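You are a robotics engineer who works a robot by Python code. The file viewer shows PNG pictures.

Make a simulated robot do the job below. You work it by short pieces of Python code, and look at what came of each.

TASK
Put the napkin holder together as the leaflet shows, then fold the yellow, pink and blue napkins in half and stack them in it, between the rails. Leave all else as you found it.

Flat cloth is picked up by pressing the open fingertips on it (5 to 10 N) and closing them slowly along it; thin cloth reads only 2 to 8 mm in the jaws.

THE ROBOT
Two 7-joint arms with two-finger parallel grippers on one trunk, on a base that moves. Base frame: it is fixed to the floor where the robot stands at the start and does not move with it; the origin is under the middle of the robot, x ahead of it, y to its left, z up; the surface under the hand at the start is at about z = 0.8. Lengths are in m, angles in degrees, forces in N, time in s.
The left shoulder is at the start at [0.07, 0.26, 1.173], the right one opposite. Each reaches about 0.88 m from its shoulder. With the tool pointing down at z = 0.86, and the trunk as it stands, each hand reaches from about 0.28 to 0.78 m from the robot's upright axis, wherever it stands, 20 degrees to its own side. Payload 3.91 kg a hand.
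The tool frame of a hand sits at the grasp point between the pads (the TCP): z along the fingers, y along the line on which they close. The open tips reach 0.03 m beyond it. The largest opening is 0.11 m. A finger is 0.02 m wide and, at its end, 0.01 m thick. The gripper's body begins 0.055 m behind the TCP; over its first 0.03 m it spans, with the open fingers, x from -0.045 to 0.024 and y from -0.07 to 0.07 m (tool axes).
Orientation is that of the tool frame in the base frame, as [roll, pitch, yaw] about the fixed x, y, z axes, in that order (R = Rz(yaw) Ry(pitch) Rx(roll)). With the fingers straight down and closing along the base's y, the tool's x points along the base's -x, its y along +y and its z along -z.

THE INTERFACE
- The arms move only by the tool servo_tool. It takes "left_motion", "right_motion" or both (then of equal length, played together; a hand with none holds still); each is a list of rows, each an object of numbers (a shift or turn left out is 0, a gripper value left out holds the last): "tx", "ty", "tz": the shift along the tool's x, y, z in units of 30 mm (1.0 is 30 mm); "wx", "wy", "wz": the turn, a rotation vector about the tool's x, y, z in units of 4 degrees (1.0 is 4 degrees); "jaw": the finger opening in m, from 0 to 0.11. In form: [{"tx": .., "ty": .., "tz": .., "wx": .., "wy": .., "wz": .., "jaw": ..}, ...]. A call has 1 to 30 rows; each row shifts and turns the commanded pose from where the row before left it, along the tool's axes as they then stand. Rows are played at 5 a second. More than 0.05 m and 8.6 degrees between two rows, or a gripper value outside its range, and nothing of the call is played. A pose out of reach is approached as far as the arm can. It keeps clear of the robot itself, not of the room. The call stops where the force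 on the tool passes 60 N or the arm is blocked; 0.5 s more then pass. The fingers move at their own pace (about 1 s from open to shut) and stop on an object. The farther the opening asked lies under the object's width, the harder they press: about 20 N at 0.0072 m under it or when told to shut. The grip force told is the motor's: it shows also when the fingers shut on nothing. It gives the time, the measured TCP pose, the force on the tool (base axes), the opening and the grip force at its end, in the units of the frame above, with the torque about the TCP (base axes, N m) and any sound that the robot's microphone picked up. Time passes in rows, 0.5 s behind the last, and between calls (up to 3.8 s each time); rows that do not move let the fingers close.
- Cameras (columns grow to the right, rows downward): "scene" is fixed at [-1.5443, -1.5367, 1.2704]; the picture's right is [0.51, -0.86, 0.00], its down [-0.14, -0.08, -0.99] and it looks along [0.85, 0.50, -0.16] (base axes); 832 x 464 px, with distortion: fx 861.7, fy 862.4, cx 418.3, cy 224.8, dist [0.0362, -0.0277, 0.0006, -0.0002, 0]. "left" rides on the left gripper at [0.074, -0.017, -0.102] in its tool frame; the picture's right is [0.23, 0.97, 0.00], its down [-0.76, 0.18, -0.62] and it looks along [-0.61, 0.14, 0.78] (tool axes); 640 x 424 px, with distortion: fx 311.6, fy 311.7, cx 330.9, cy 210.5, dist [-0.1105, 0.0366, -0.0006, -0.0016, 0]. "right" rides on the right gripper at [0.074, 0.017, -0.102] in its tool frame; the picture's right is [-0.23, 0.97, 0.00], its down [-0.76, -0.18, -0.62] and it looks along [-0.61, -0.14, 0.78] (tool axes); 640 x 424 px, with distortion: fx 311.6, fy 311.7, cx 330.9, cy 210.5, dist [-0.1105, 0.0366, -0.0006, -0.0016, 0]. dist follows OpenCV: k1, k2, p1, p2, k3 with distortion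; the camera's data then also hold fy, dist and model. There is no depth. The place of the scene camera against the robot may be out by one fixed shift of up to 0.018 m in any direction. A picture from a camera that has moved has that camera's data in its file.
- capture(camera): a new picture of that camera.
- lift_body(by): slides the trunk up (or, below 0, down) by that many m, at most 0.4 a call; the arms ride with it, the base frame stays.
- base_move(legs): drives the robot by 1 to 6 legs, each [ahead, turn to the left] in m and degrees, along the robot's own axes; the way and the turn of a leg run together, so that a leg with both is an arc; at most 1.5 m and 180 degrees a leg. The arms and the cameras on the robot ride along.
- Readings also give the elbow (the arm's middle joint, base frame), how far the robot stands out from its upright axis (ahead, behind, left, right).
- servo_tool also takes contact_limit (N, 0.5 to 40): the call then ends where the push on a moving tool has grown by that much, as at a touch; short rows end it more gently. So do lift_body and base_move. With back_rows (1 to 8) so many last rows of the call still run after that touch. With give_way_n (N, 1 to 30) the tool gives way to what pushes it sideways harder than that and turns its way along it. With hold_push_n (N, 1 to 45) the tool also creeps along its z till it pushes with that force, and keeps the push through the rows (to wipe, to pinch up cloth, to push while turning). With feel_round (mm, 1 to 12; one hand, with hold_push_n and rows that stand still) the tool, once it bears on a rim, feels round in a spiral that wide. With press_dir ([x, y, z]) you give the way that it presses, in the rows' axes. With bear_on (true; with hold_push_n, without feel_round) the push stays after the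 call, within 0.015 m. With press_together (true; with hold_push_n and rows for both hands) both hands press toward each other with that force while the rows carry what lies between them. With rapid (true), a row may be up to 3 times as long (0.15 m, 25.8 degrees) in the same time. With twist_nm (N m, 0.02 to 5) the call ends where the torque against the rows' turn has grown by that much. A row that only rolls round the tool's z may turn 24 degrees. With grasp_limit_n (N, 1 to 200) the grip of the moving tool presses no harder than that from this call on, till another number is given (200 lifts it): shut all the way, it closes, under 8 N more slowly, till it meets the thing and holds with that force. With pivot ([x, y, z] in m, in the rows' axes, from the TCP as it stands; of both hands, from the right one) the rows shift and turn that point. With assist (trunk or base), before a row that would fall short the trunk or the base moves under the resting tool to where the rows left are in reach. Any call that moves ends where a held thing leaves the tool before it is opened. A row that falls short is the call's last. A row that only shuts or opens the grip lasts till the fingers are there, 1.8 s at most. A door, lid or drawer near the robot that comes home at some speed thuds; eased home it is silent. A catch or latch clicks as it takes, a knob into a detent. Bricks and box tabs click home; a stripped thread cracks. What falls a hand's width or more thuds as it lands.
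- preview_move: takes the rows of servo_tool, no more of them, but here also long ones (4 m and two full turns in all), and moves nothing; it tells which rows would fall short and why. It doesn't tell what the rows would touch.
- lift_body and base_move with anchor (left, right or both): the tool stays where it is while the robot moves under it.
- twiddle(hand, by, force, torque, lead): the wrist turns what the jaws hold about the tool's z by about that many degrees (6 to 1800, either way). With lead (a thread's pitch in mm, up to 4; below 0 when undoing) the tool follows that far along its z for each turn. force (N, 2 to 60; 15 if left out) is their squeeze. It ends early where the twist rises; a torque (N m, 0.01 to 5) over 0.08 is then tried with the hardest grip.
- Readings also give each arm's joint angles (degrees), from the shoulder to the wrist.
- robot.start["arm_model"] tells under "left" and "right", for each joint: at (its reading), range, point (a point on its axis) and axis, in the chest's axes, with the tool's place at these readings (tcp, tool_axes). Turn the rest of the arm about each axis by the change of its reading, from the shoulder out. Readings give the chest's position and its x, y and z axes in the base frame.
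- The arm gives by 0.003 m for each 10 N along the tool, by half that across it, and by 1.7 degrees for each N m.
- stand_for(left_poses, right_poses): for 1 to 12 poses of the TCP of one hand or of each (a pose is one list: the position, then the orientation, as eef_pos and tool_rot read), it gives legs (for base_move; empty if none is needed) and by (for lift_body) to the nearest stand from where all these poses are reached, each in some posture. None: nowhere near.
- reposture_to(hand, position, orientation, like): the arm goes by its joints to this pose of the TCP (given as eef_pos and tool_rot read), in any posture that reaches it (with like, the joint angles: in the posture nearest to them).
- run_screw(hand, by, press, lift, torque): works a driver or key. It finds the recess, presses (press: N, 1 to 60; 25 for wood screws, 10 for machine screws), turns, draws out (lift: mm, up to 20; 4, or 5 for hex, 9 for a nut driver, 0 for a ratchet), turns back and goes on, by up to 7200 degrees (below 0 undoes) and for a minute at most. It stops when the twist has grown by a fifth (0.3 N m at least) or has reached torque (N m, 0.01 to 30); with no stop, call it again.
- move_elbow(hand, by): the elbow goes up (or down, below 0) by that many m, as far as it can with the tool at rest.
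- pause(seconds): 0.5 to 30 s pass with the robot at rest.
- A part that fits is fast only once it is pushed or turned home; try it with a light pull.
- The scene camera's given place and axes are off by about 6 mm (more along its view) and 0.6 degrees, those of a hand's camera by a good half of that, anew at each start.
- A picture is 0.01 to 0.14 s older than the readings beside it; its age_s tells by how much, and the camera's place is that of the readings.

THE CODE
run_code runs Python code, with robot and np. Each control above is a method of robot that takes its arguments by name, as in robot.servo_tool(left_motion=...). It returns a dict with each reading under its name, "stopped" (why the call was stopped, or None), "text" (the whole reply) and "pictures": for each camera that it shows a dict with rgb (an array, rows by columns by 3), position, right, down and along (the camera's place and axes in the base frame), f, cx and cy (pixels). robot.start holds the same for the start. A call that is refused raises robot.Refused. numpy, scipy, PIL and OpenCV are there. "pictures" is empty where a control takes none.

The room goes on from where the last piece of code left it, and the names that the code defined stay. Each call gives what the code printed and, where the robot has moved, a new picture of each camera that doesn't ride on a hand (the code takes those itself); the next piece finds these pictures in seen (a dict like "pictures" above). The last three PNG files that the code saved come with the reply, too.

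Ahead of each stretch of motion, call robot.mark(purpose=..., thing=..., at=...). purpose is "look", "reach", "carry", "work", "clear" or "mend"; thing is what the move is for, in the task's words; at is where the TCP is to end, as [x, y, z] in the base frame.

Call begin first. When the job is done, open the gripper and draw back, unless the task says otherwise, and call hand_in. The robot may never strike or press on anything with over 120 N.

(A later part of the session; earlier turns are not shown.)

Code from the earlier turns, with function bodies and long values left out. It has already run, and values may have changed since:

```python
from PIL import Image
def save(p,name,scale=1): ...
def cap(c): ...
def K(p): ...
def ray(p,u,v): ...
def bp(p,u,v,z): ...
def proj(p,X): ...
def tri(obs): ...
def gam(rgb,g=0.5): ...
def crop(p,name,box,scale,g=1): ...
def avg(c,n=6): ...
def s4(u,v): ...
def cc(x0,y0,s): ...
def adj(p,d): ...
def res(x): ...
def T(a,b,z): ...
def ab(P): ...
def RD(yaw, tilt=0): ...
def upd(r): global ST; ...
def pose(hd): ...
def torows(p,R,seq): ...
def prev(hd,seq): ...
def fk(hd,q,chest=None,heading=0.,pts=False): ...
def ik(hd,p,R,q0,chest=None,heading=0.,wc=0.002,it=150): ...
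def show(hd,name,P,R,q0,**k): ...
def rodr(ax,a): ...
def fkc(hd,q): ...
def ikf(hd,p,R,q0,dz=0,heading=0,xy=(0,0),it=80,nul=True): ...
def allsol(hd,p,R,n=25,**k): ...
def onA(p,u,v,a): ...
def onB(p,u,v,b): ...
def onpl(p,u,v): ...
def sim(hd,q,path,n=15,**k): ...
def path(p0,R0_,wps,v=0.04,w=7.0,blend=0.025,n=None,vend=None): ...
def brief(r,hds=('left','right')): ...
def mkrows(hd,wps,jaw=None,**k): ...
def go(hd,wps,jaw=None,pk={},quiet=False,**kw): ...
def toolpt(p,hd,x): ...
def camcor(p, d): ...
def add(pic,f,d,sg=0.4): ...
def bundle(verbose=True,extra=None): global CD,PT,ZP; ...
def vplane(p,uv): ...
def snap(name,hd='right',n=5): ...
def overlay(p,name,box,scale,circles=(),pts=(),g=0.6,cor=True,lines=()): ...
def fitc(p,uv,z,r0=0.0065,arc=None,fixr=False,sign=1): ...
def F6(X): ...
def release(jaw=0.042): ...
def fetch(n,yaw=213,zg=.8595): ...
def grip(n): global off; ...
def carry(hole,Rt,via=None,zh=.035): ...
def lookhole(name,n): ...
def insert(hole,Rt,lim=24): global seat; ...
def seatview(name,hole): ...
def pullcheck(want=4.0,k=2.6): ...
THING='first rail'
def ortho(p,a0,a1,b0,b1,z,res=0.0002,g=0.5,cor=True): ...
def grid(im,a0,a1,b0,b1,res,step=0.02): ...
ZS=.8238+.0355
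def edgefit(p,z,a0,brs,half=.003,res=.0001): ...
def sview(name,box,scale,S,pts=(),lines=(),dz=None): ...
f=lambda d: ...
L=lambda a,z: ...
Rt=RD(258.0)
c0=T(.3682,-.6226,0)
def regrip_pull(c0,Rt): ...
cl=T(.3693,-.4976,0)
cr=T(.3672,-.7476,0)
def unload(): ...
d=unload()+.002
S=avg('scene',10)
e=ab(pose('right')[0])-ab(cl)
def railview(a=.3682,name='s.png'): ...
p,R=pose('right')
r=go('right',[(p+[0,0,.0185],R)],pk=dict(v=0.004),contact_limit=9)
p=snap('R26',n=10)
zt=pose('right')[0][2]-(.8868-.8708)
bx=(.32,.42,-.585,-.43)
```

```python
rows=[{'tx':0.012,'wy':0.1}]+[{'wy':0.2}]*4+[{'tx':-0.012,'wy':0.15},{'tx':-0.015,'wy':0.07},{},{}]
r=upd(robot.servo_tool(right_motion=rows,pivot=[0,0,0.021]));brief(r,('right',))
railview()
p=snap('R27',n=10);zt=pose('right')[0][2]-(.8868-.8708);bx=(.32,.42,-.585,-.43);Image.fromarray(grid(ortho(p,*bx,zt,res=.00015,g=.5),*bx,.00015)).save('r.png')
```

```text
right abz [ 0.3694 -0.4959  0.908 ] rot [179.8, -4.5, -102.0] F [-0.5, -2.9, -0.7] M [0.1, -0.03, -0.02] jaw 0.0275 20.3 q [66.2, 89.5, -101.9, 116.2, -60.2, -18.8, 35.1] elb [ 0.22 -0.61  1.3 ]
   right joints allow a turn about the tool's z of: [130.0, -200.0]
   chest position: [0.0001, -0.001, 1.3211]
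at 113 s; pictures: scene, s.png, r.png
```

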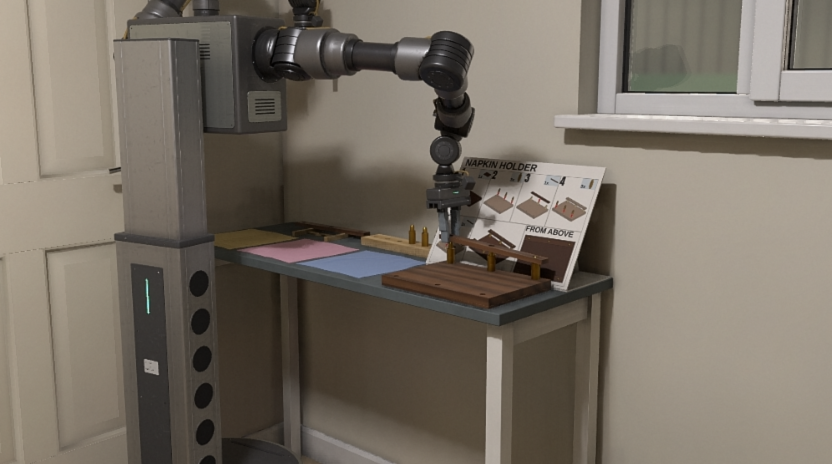

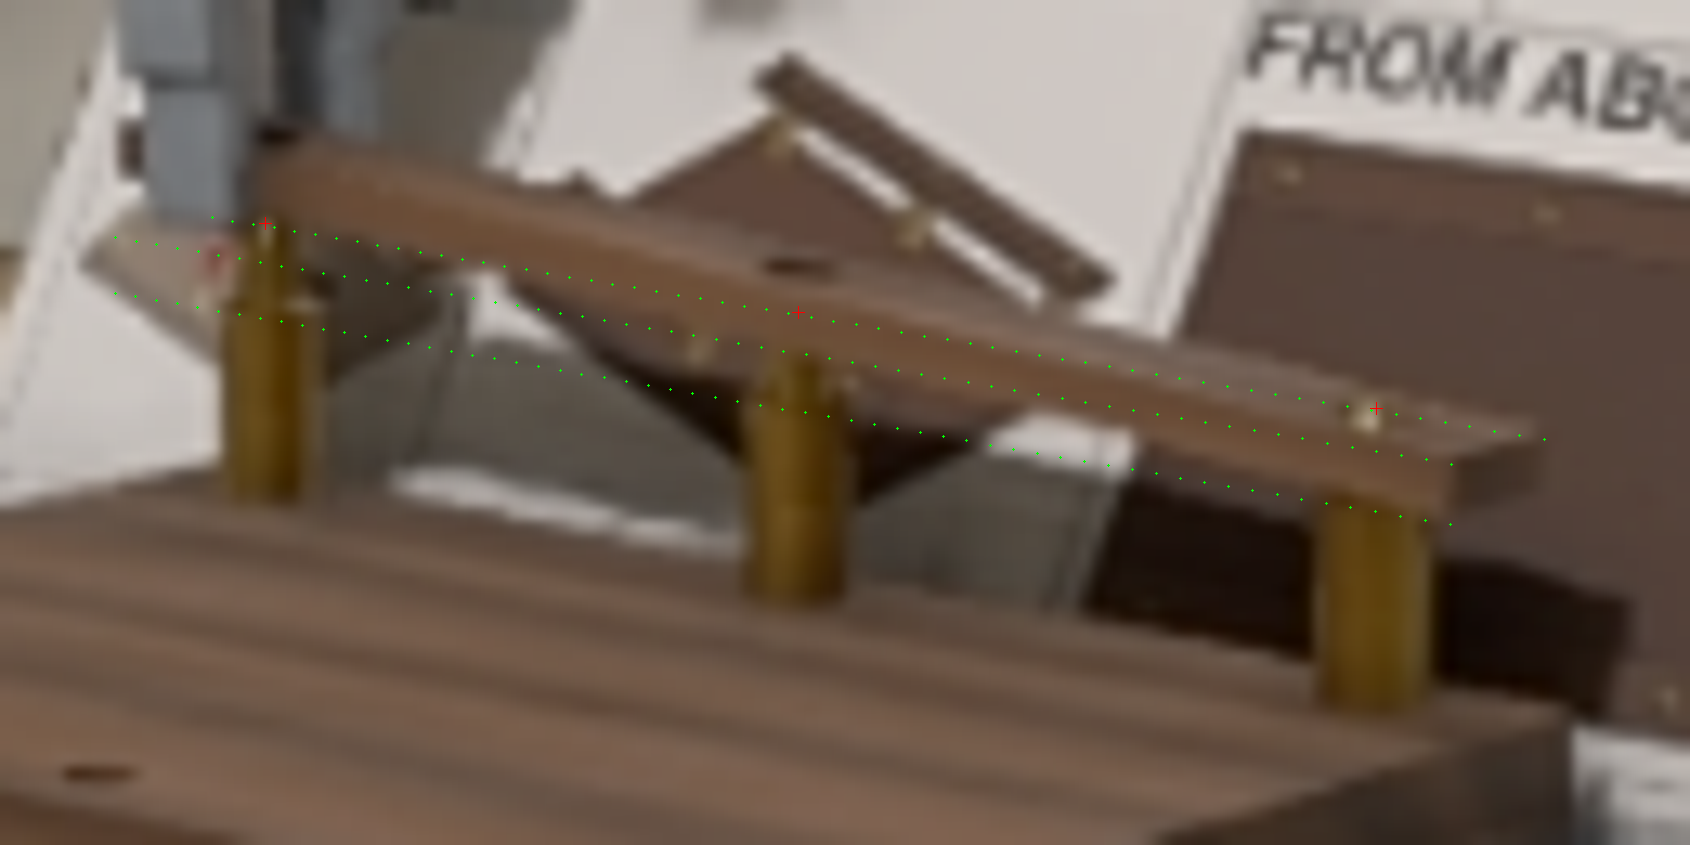

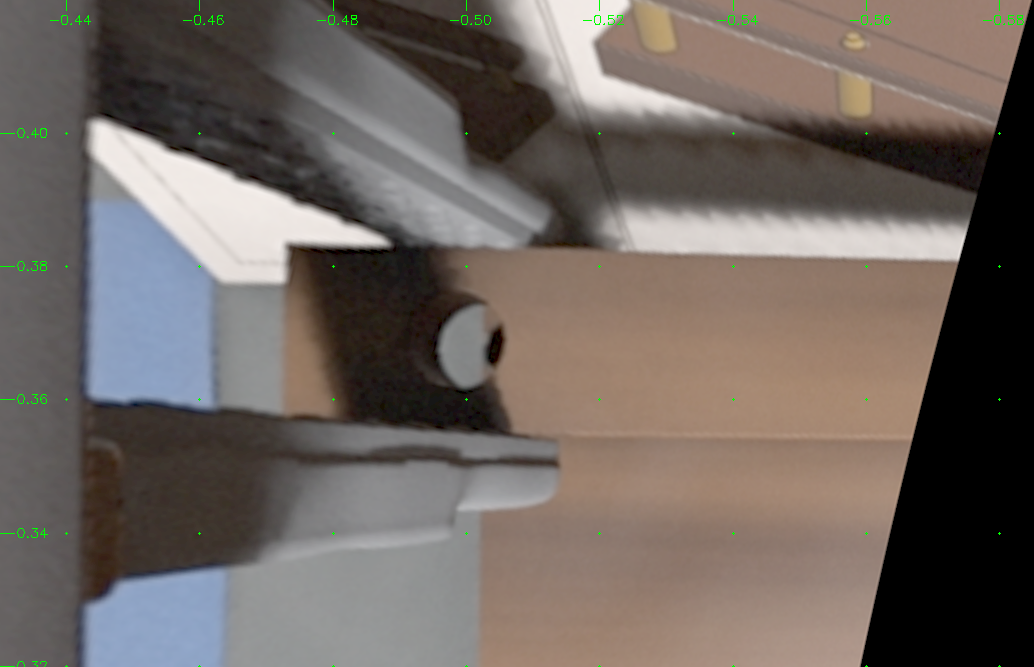

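```python
r=go('right',[(T(.3692,-.4985,.8995),Rt)],pk=dict(v=0.003,w=1.2),contact_limit=10)
railview()
p=snap('R28',n=10);zt=pose('right')[0][2]-(.8868-.8708);bx=(.32,.42,-.585,-.43);Image.fromarray(grid(ortho(p,*bx,zt,res=.00015,g=.5),*bx,.00015)).save('r.png')
```

```text
right abz [ 0.3699 -0.4975  0.9004] rot [180.0, -0.5, -102.0] F [0.6, 2.3, 1.0] M [-0.16, 0.07, -0.02] jaw 0.0275 20.2 q [64.8, 90.6, -102.6, 113.5, -54.8, -14.3, 30.4] elb [ 0.22 -0.61  1.3 ]
   right joints allow a turn about the tool's z of: [140.0, -200.0]
   chest position: [0.0004, 0.0001, 1.3211]
at 114 s; pictures: scene, s.png, r.png
```

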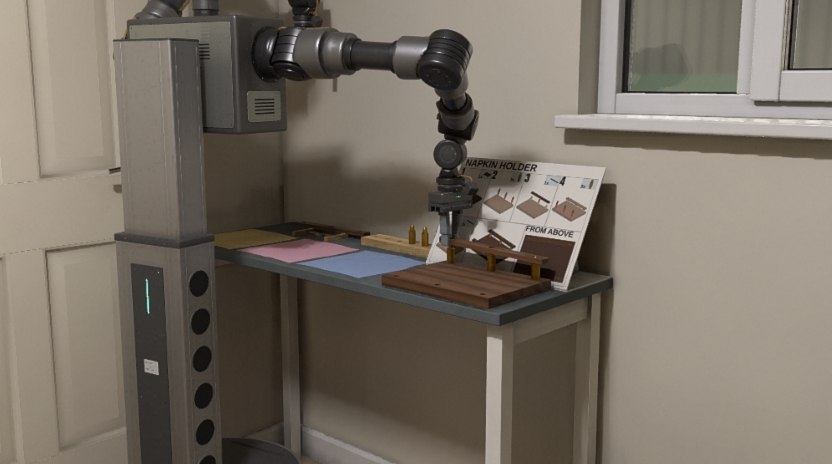

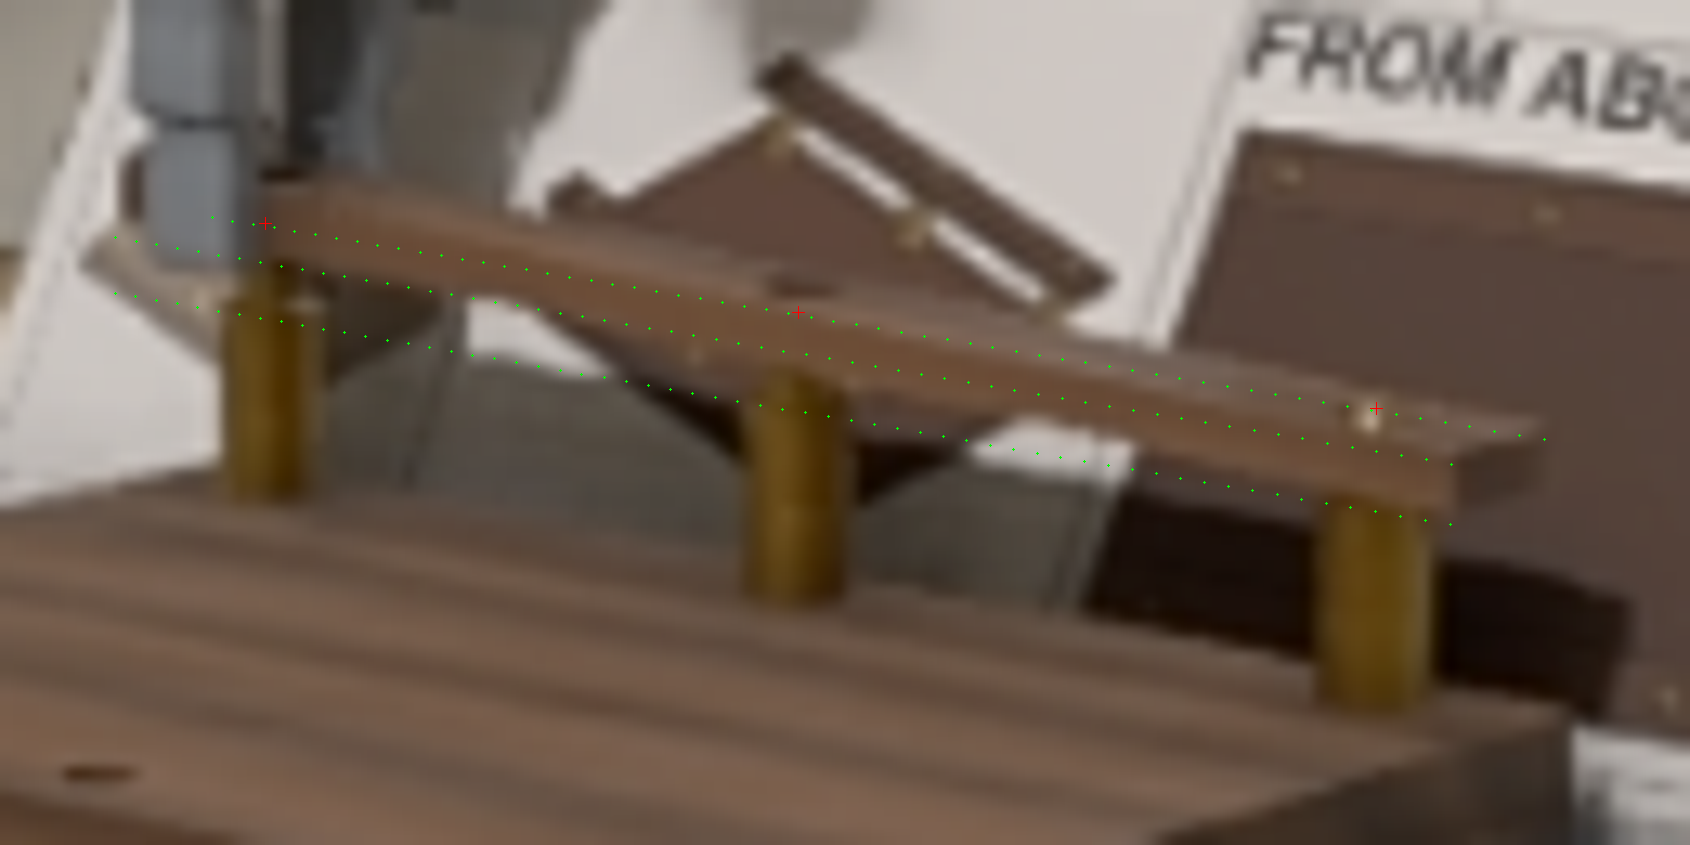

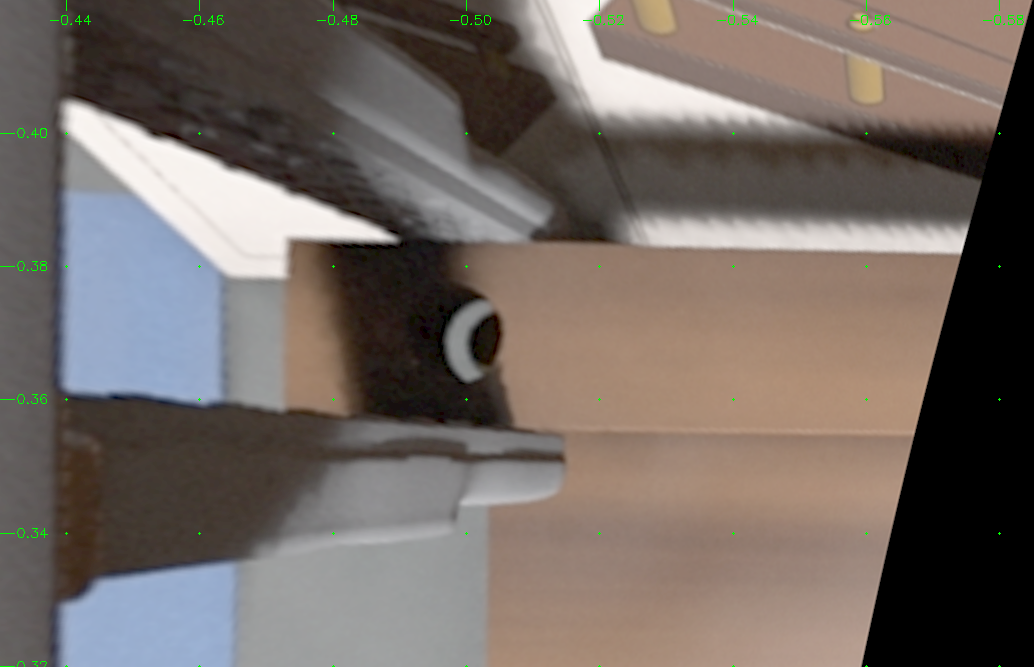

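```python
r=go('right',[(T(.3695,-.4975,.8985),Rt)],pk=dict(v=0.003),contact_limit=4)
r=upd(robot.servo_tool(right_motion=[{'jaw':0.04}]));brief(r,('right',))
railview()
```

```text
right abz [ 0.3688 -0.4978  0.8992] rot [-180.0, 0.0, -101.8] F [1.2, 0.3, 1.9] M [-0.19, 0.07, 0.05] jaw 0.0275 20.3 q [64.6, 90.8, -102.8, 113.3, -54.1, -13.9, 29.8] elb [ 0.22 -0.61  1.3 ]
   right joints allow a turn about the tool's z of: [140.0, -200.0]
   chest position: [0.0001, -0.0004, 1.3211]
right abz [ 0.3688 -0.498   0.8988] rot [-180.0, 0.0, -101.8] F [0.2, 0.2, 0.5] M [-0.03, 0.03, 0.0] jaw 0.0394 0.0 q [64.6, 90.7, -102.8, 113.2, -54.1, -13.9, 29.8] elb [ 0.22 -0.61  1.3 ]
   right joints allow a turn about the tool's z of: [140.0, -200.0]
   chest position: [0.0001, -0.0004, 1.3211]
at 116 s; pictures: scene, s.png
```

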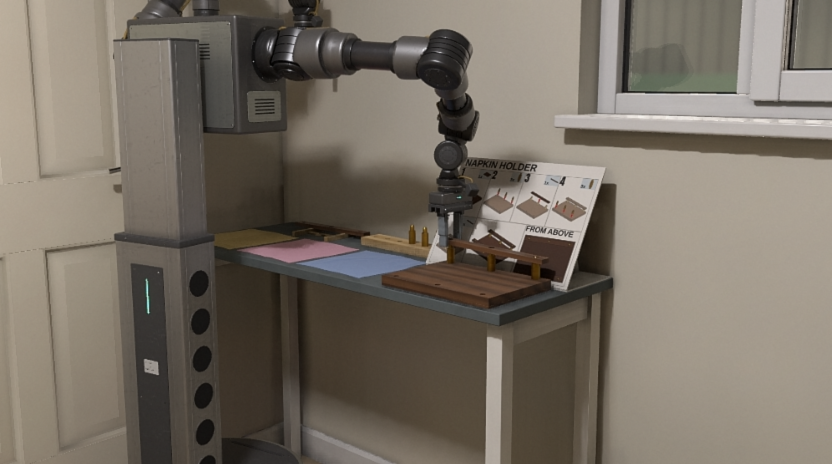

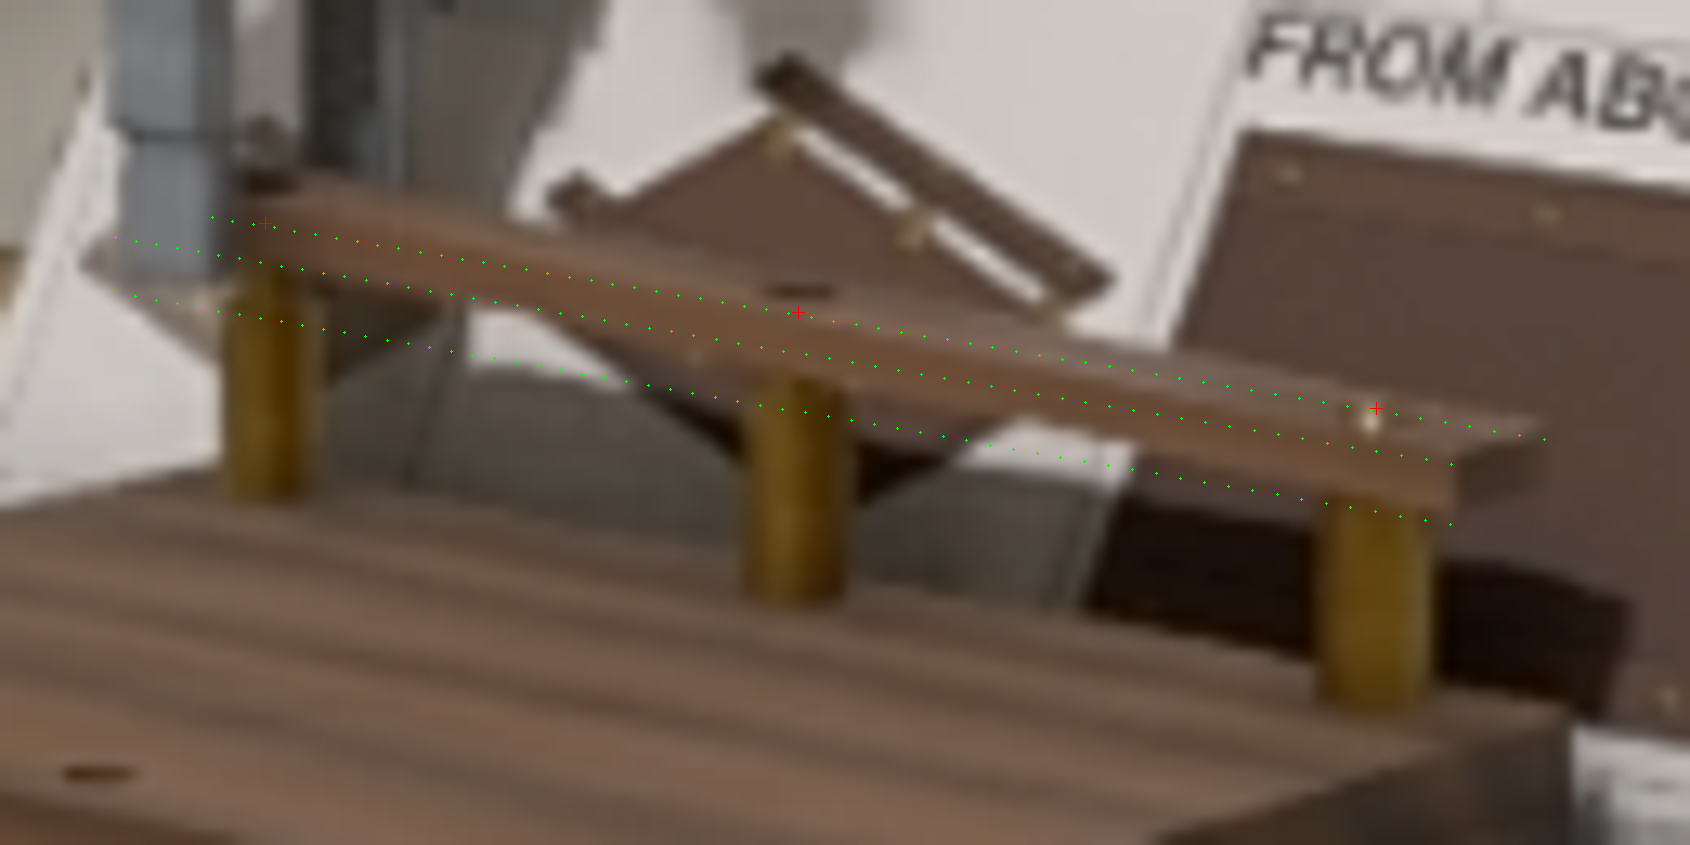

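```python
robot.mark(purpose='work',thing=THING,at=list(c0+[0,0,.902]))
def topress(c,zt=.93,zc=.914):
    p,R=pose('right')
    seq=path(p,R,[(p*[1,1,0]+[0,0,zt],Rt),(c+[0,0,zt],Rt),(c+[0,0,zc],Rt)],v=0.025,blend=0.008)
    up=False;s2=[]
    for q,Q in seq:
        up=up or q[2]>zt-.004;s2.append((q,Q,0.016 if up else None))
    r=upd(robot.servo_tool(right_motion=torows(p,R,s2)));brief(r,('right',))
topress(c0)
r=go('right',[(c0+[0,0,.893],Rt)],pk=dict(v=0.003),contact_limit=38)
railview(name='s1.png')
r=upd(robot.servo_tool(right_motion=[{}]*8,hold_push_n=44));brief(r,('right',))
railview()
```

```text
right abz [ 0.3676 -0.6225  0.9128] rot [179.9, 0.2, -102.3] F [0.3, 0.2, 0.4] M [-0.03, 0.03, 0.01] jaw 0.0156 0.0 q [62.2, 96.7, -100.2, 93.6, -52.2, 1.1, 9.2] elb [ 0.18 -0.62  1.32]
   right joints allow a turn about the tool's z of: [160.0, -180.0]
   chest position: [0.0005, -0.0004, 1.3211]
right abz [ 0.3685 -0.6223  0.9018] rot [-179.9, 0.0, -102.0] F [-0.3, -0.6, 21.3] M [-0.02, 0.07, 0.0] jaw 0.0156 0.4 q [60.8, 95.2, -101.5, 91.9, -49.3, 1.4, 8.9] elb [ 0.19 -0.61  1.32]
   right joints allow a turn about the tool's z of: [160.0, -180.0]
   chest position: [-0.0009, 0.0026, 1.3213]
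right abz [ 0.3682 -0.6222  0.9017] rot [-179.7, -0.1, -101.9] F [0.0, -3.6, 44.4] M [0.11, 0.16, 0.09] jaw 0.0156 0.3 q [60.5, 95.0, -101.5, 91.5, -48.8, 1.6, 8.7] elb [ 0.19 -0.61  1.32]
   right joints allow a turn about the tool's z of: [160.0, -180.0]
   chest position: [-0.0019, 0.0052, 1.3212]
at 122 s; pictures: scene, s1.png, s.png
```

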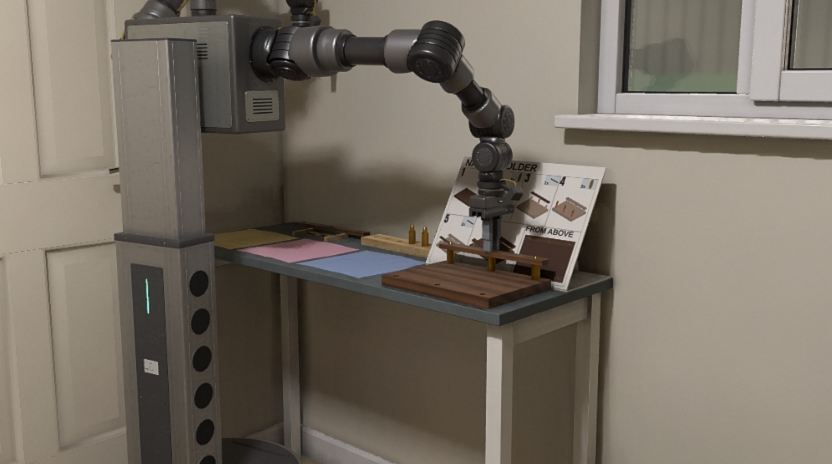

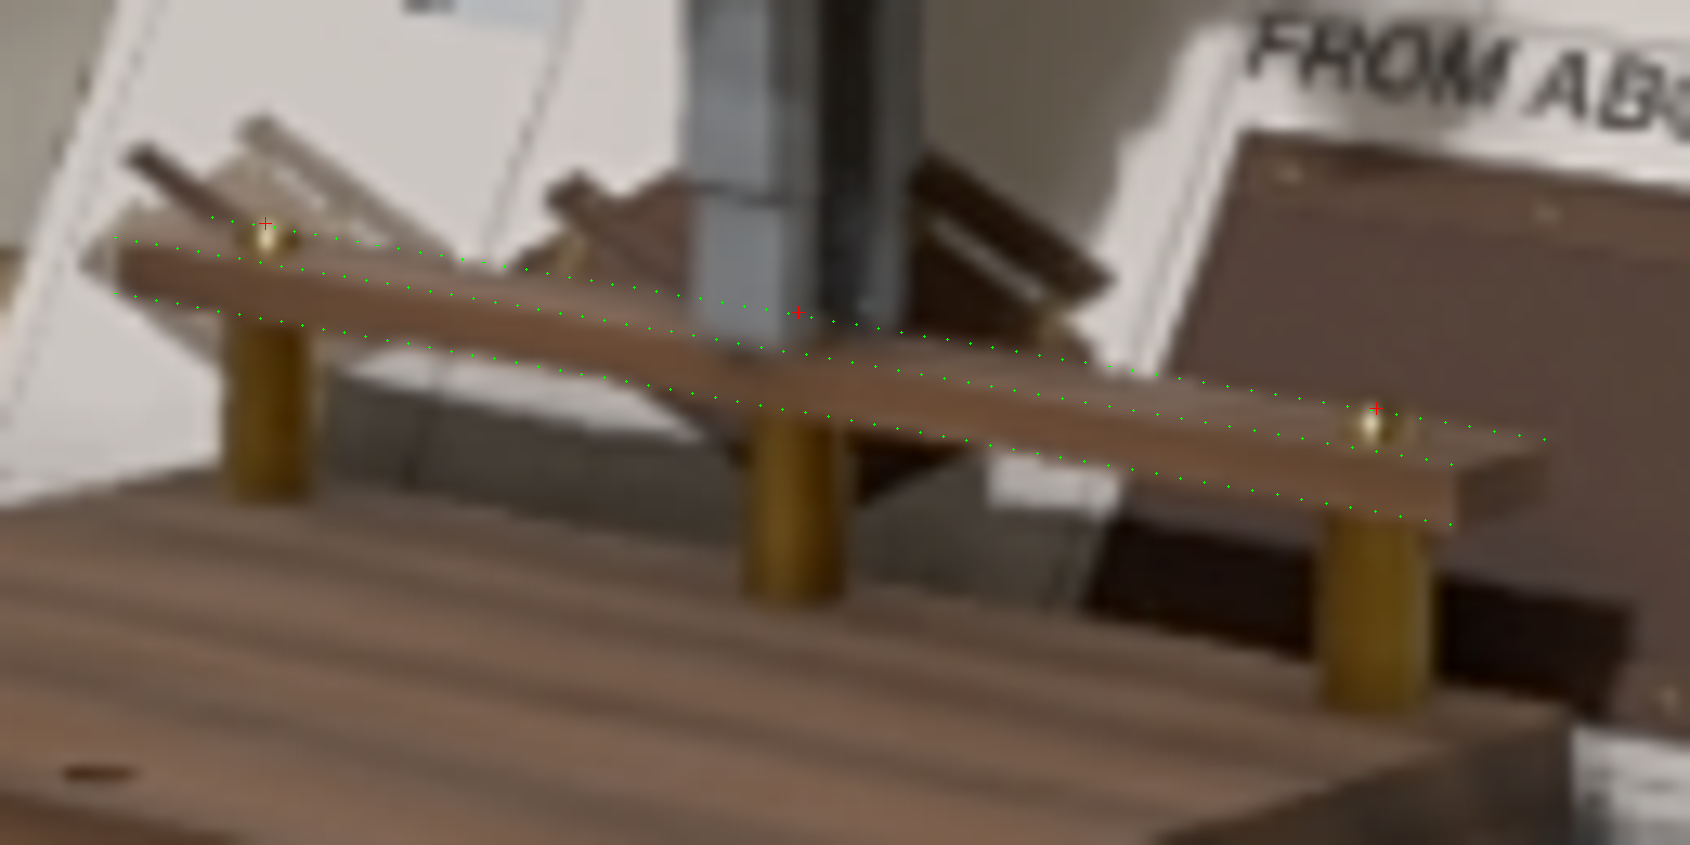

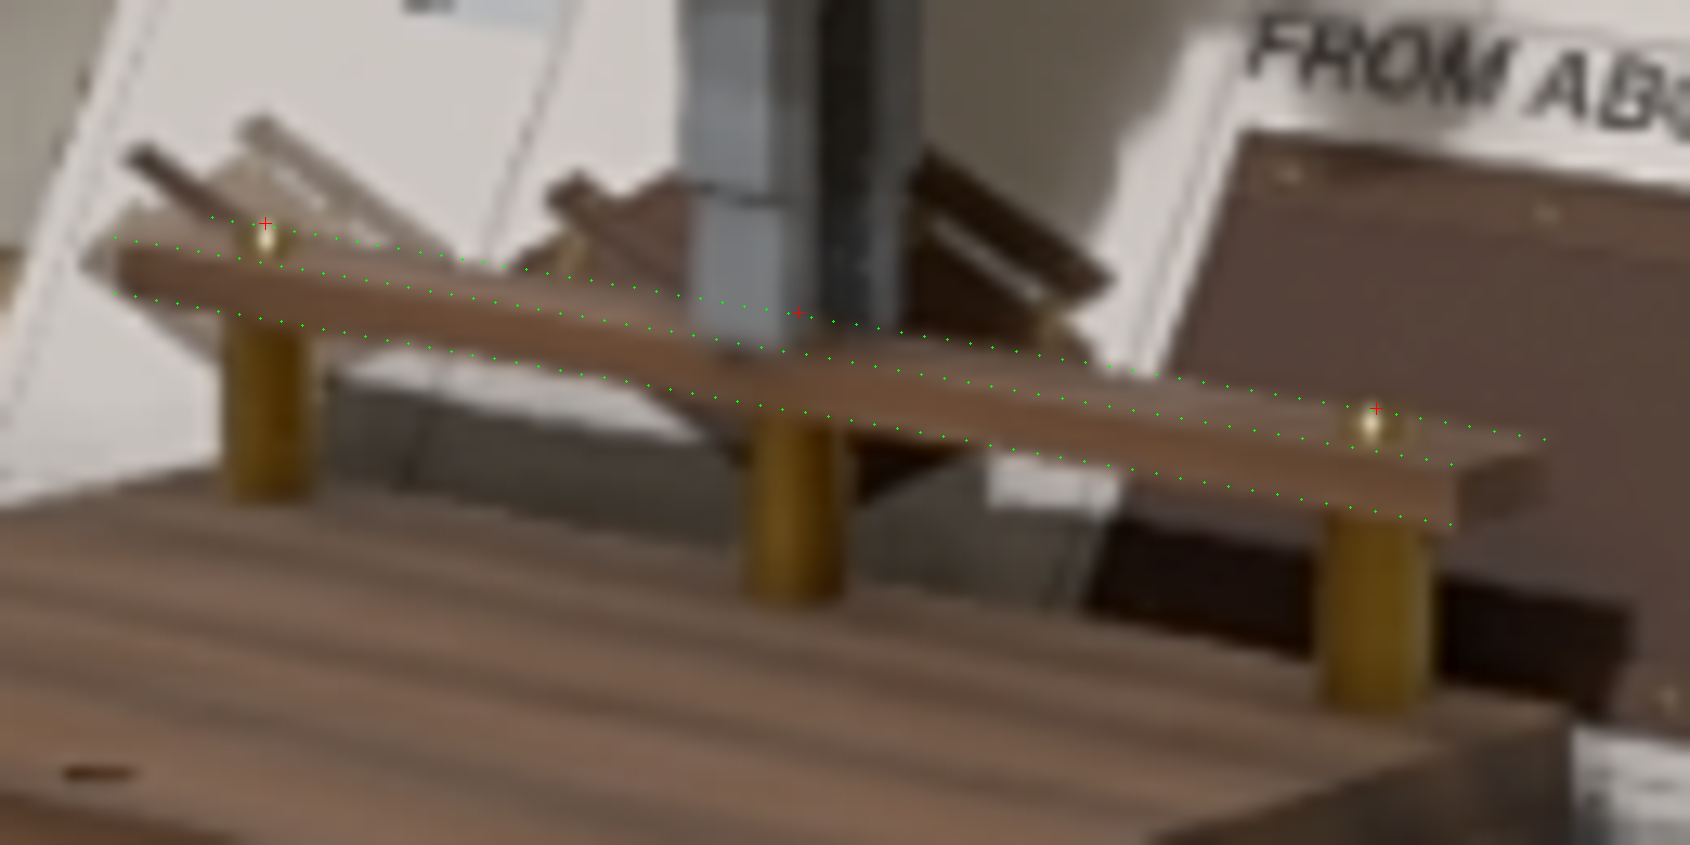

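```python
def regrip_pull(c,Rt,want=4):
    robot.mark(purpose='work',thing=THING,at=list(c+[0,0,.888]))
    d=unload()+.002
    r=upd(robot.servo_tool(right_motion=[{'tz':-d/.06},{'tz':-d/.06},{'jaw':0.038}]))
    r=go('right',[(c+[0,0,.888],Rt)],pk=dict(v=0.012),contact_limit=8)
    if r['stopped']: return False
    r=upd(robot.servo_tool(right_motion=[{'jaw':0.0}]));brief(r,('right',))
    return pullcheck(want=want)
print(regrip_pull(c0,Rt));railview()
```

```text
right abz [ 0.3679 -0.6224  0.8874] rot [-179.8, -0.1, -101.9] F [0.1, 0.3, 0.5] M [-0.03, -0.01, 0.0] jaw 0.0377 0.0 q [58.9, 94.2, -102.4, 91.6, -46.3, 0.9, 9.4] elb [ 0.2  -0.61  1.31]
   right joints allow a turn about the tool's z of: [160.0, -180.0]
   chest position: [0.0001, -0.0004, 1.3211]
right abz [ 0.368  -0.6226  0.8872] rot [-179.8, -0.1, -101.9] F [0.0, 0.2, 0.7] M [-0.02, -0.01, 0.01] jaw 0.0275 19.6 q [58.9, 94.2, -102.4, 91.5, -46.3, 1.0, 9.4] elb [ 0.2  -0.61  1.31]
   right joints allow a turn about the tool's z of: [160.0, -180.0]
   chest position: [0.0001, -0.0004, 1.3211]
right abz [ 0.3682 -0.6222  0.8882] rot [-179.9, -0.3, -101.8] F [0.3, 2.9, -1.8] M [-0.16, 0.05, 0.03] jaw 0.0275 19.7 q [58.9, 94.2, -102.2, 91.7, -46.7, 0.7, 9.4] elb [ 0.2  -0.61  1.31]
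   right joints allow a turn about the tool's z of: [160.0, -180.0]
   chest position: [0.0003, -0.0004, 1.3211]
rise 0.001
False
at 126 s; pictures: scene, s.png
```

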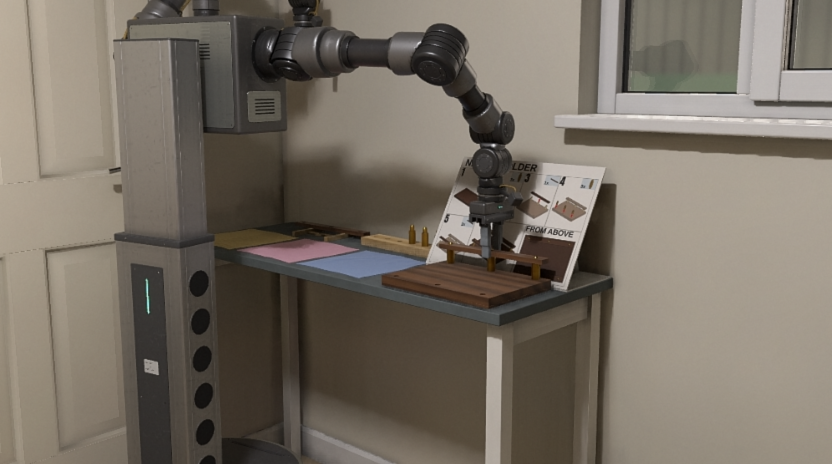

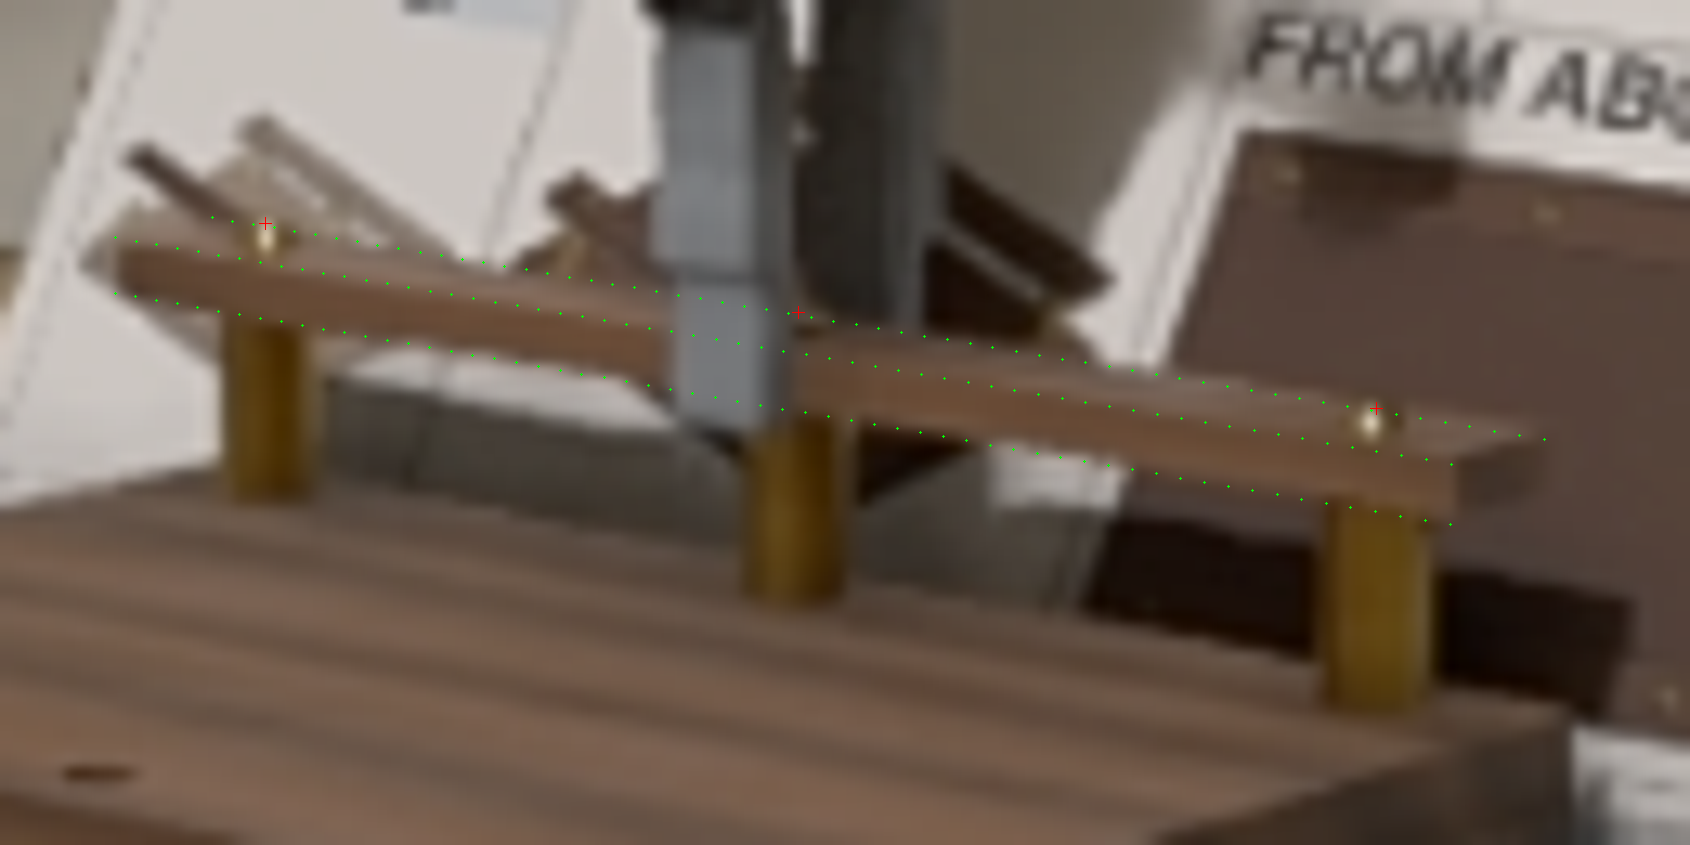

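```python
robot.mark(purpose='mend',thing=THING,at=list(c0+[0,0,.897]))
r=upd(robot.servo_tool(right_motion=[{'tz':-0.04,'tx':-0.005}]*3+[{},{}]));brief(r,('right',))
railview()
```

```text
right abz [ 0.3682 -0.622   0.8915] rot [-179.8, -0.2, -101.8] F [0.4, 3.3, -3.6] M [-0.12, 0.04, 0.01] jaw 0.0275 20.3 q [59.1, 94.6, -101.8, 92.2, -47.3, 0.6, 9.4] elb [ 0.19 -0.61  1.32]
   right joints allow a turn about the tool's z of: [160.0, -180.0]
   chest position: [0.0004, -0.0004, 1.3211]
at 127 s; pictures: scene, s.png
```

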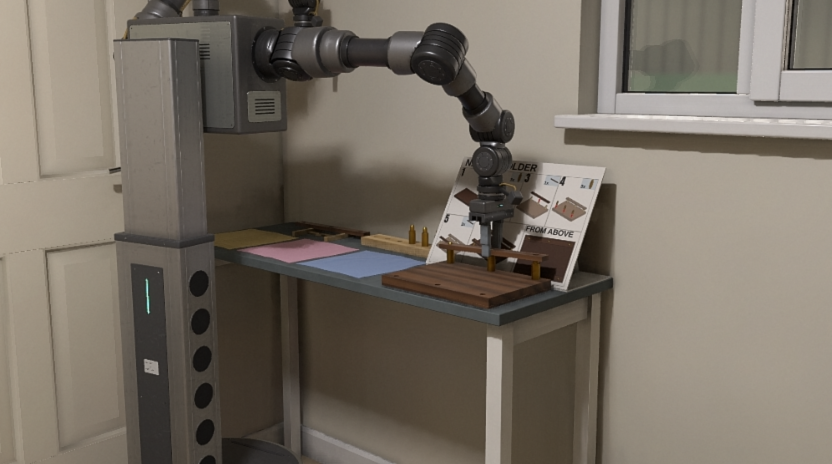

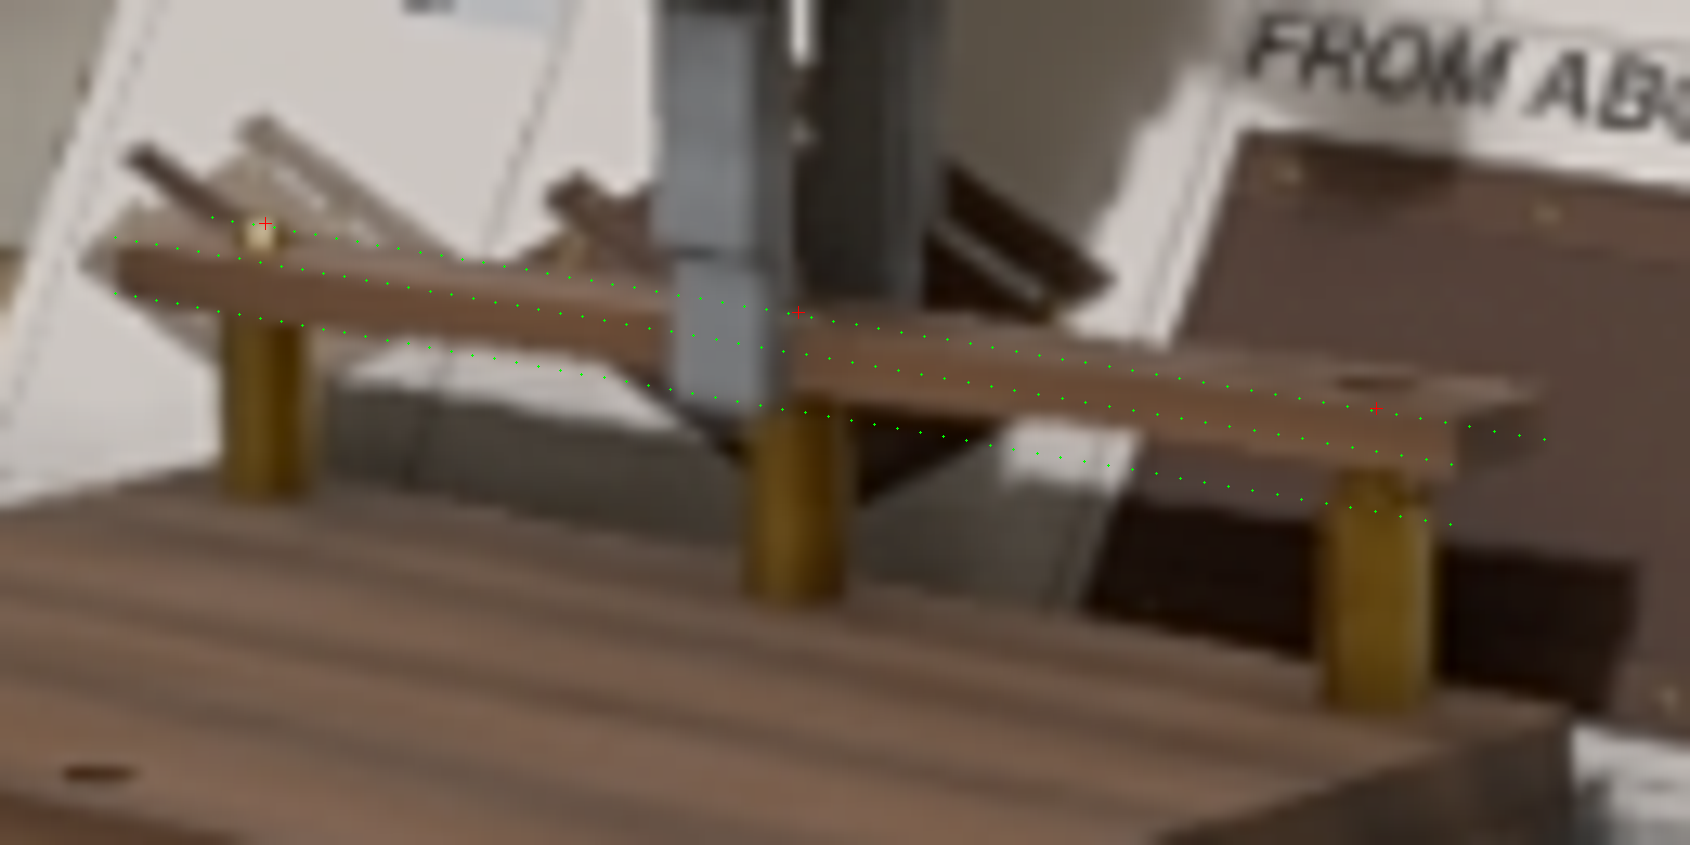

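```python
r=upd(robot.servo_tool(right_motion=[{'tz':-0.055,'tx':-0.008}]*3+[{},{}]));brief(r,('right',))
railview(name='s1.png')
r=upd(robot.servo_tool(right_motion=[{'tz':0.055,'tx':0.004}]*4+[{},{}],contact_limit=15));brief(r,('right',))
railview()
```

```text
right abz [ 0.3678 -0.6219  0.897 ] rot [-179.8, -0.4, -101.9] F [0.5, 1.0, -1.6] M [-0.18, 0.02, -0.03] jaw 0.0275 20.0 q [59.5, 95.2, -101.0, 92.9, -48.4, 0.3, 9.6] elb [ 0.19 -0.61  1.32]
   right joints allow a turn about the tool's z of: [160.0, -180.0]
   chest position: [0.0004, -0.0006, 1.3212]
right abz [ 0.3678 -0.6224  0.8918] rot [-179.8, 0.2, -101.9] F [0.4, -0.4, 1.5] M [0.12, -0.05, -0.06] jaw 0.0275 19.9 q [58.9, 94.7, -101.6, 91.9, -47.1, 1.2, 9.3] elb [ 0.19 -0.61  1.32]
   right joints allow a turn about the tool's z of: [160.0, -180.0]
   chest position: [0.0001, -0.0004, 1.3211]
at 130 s; pictures: scene, s1.png, s.png
```

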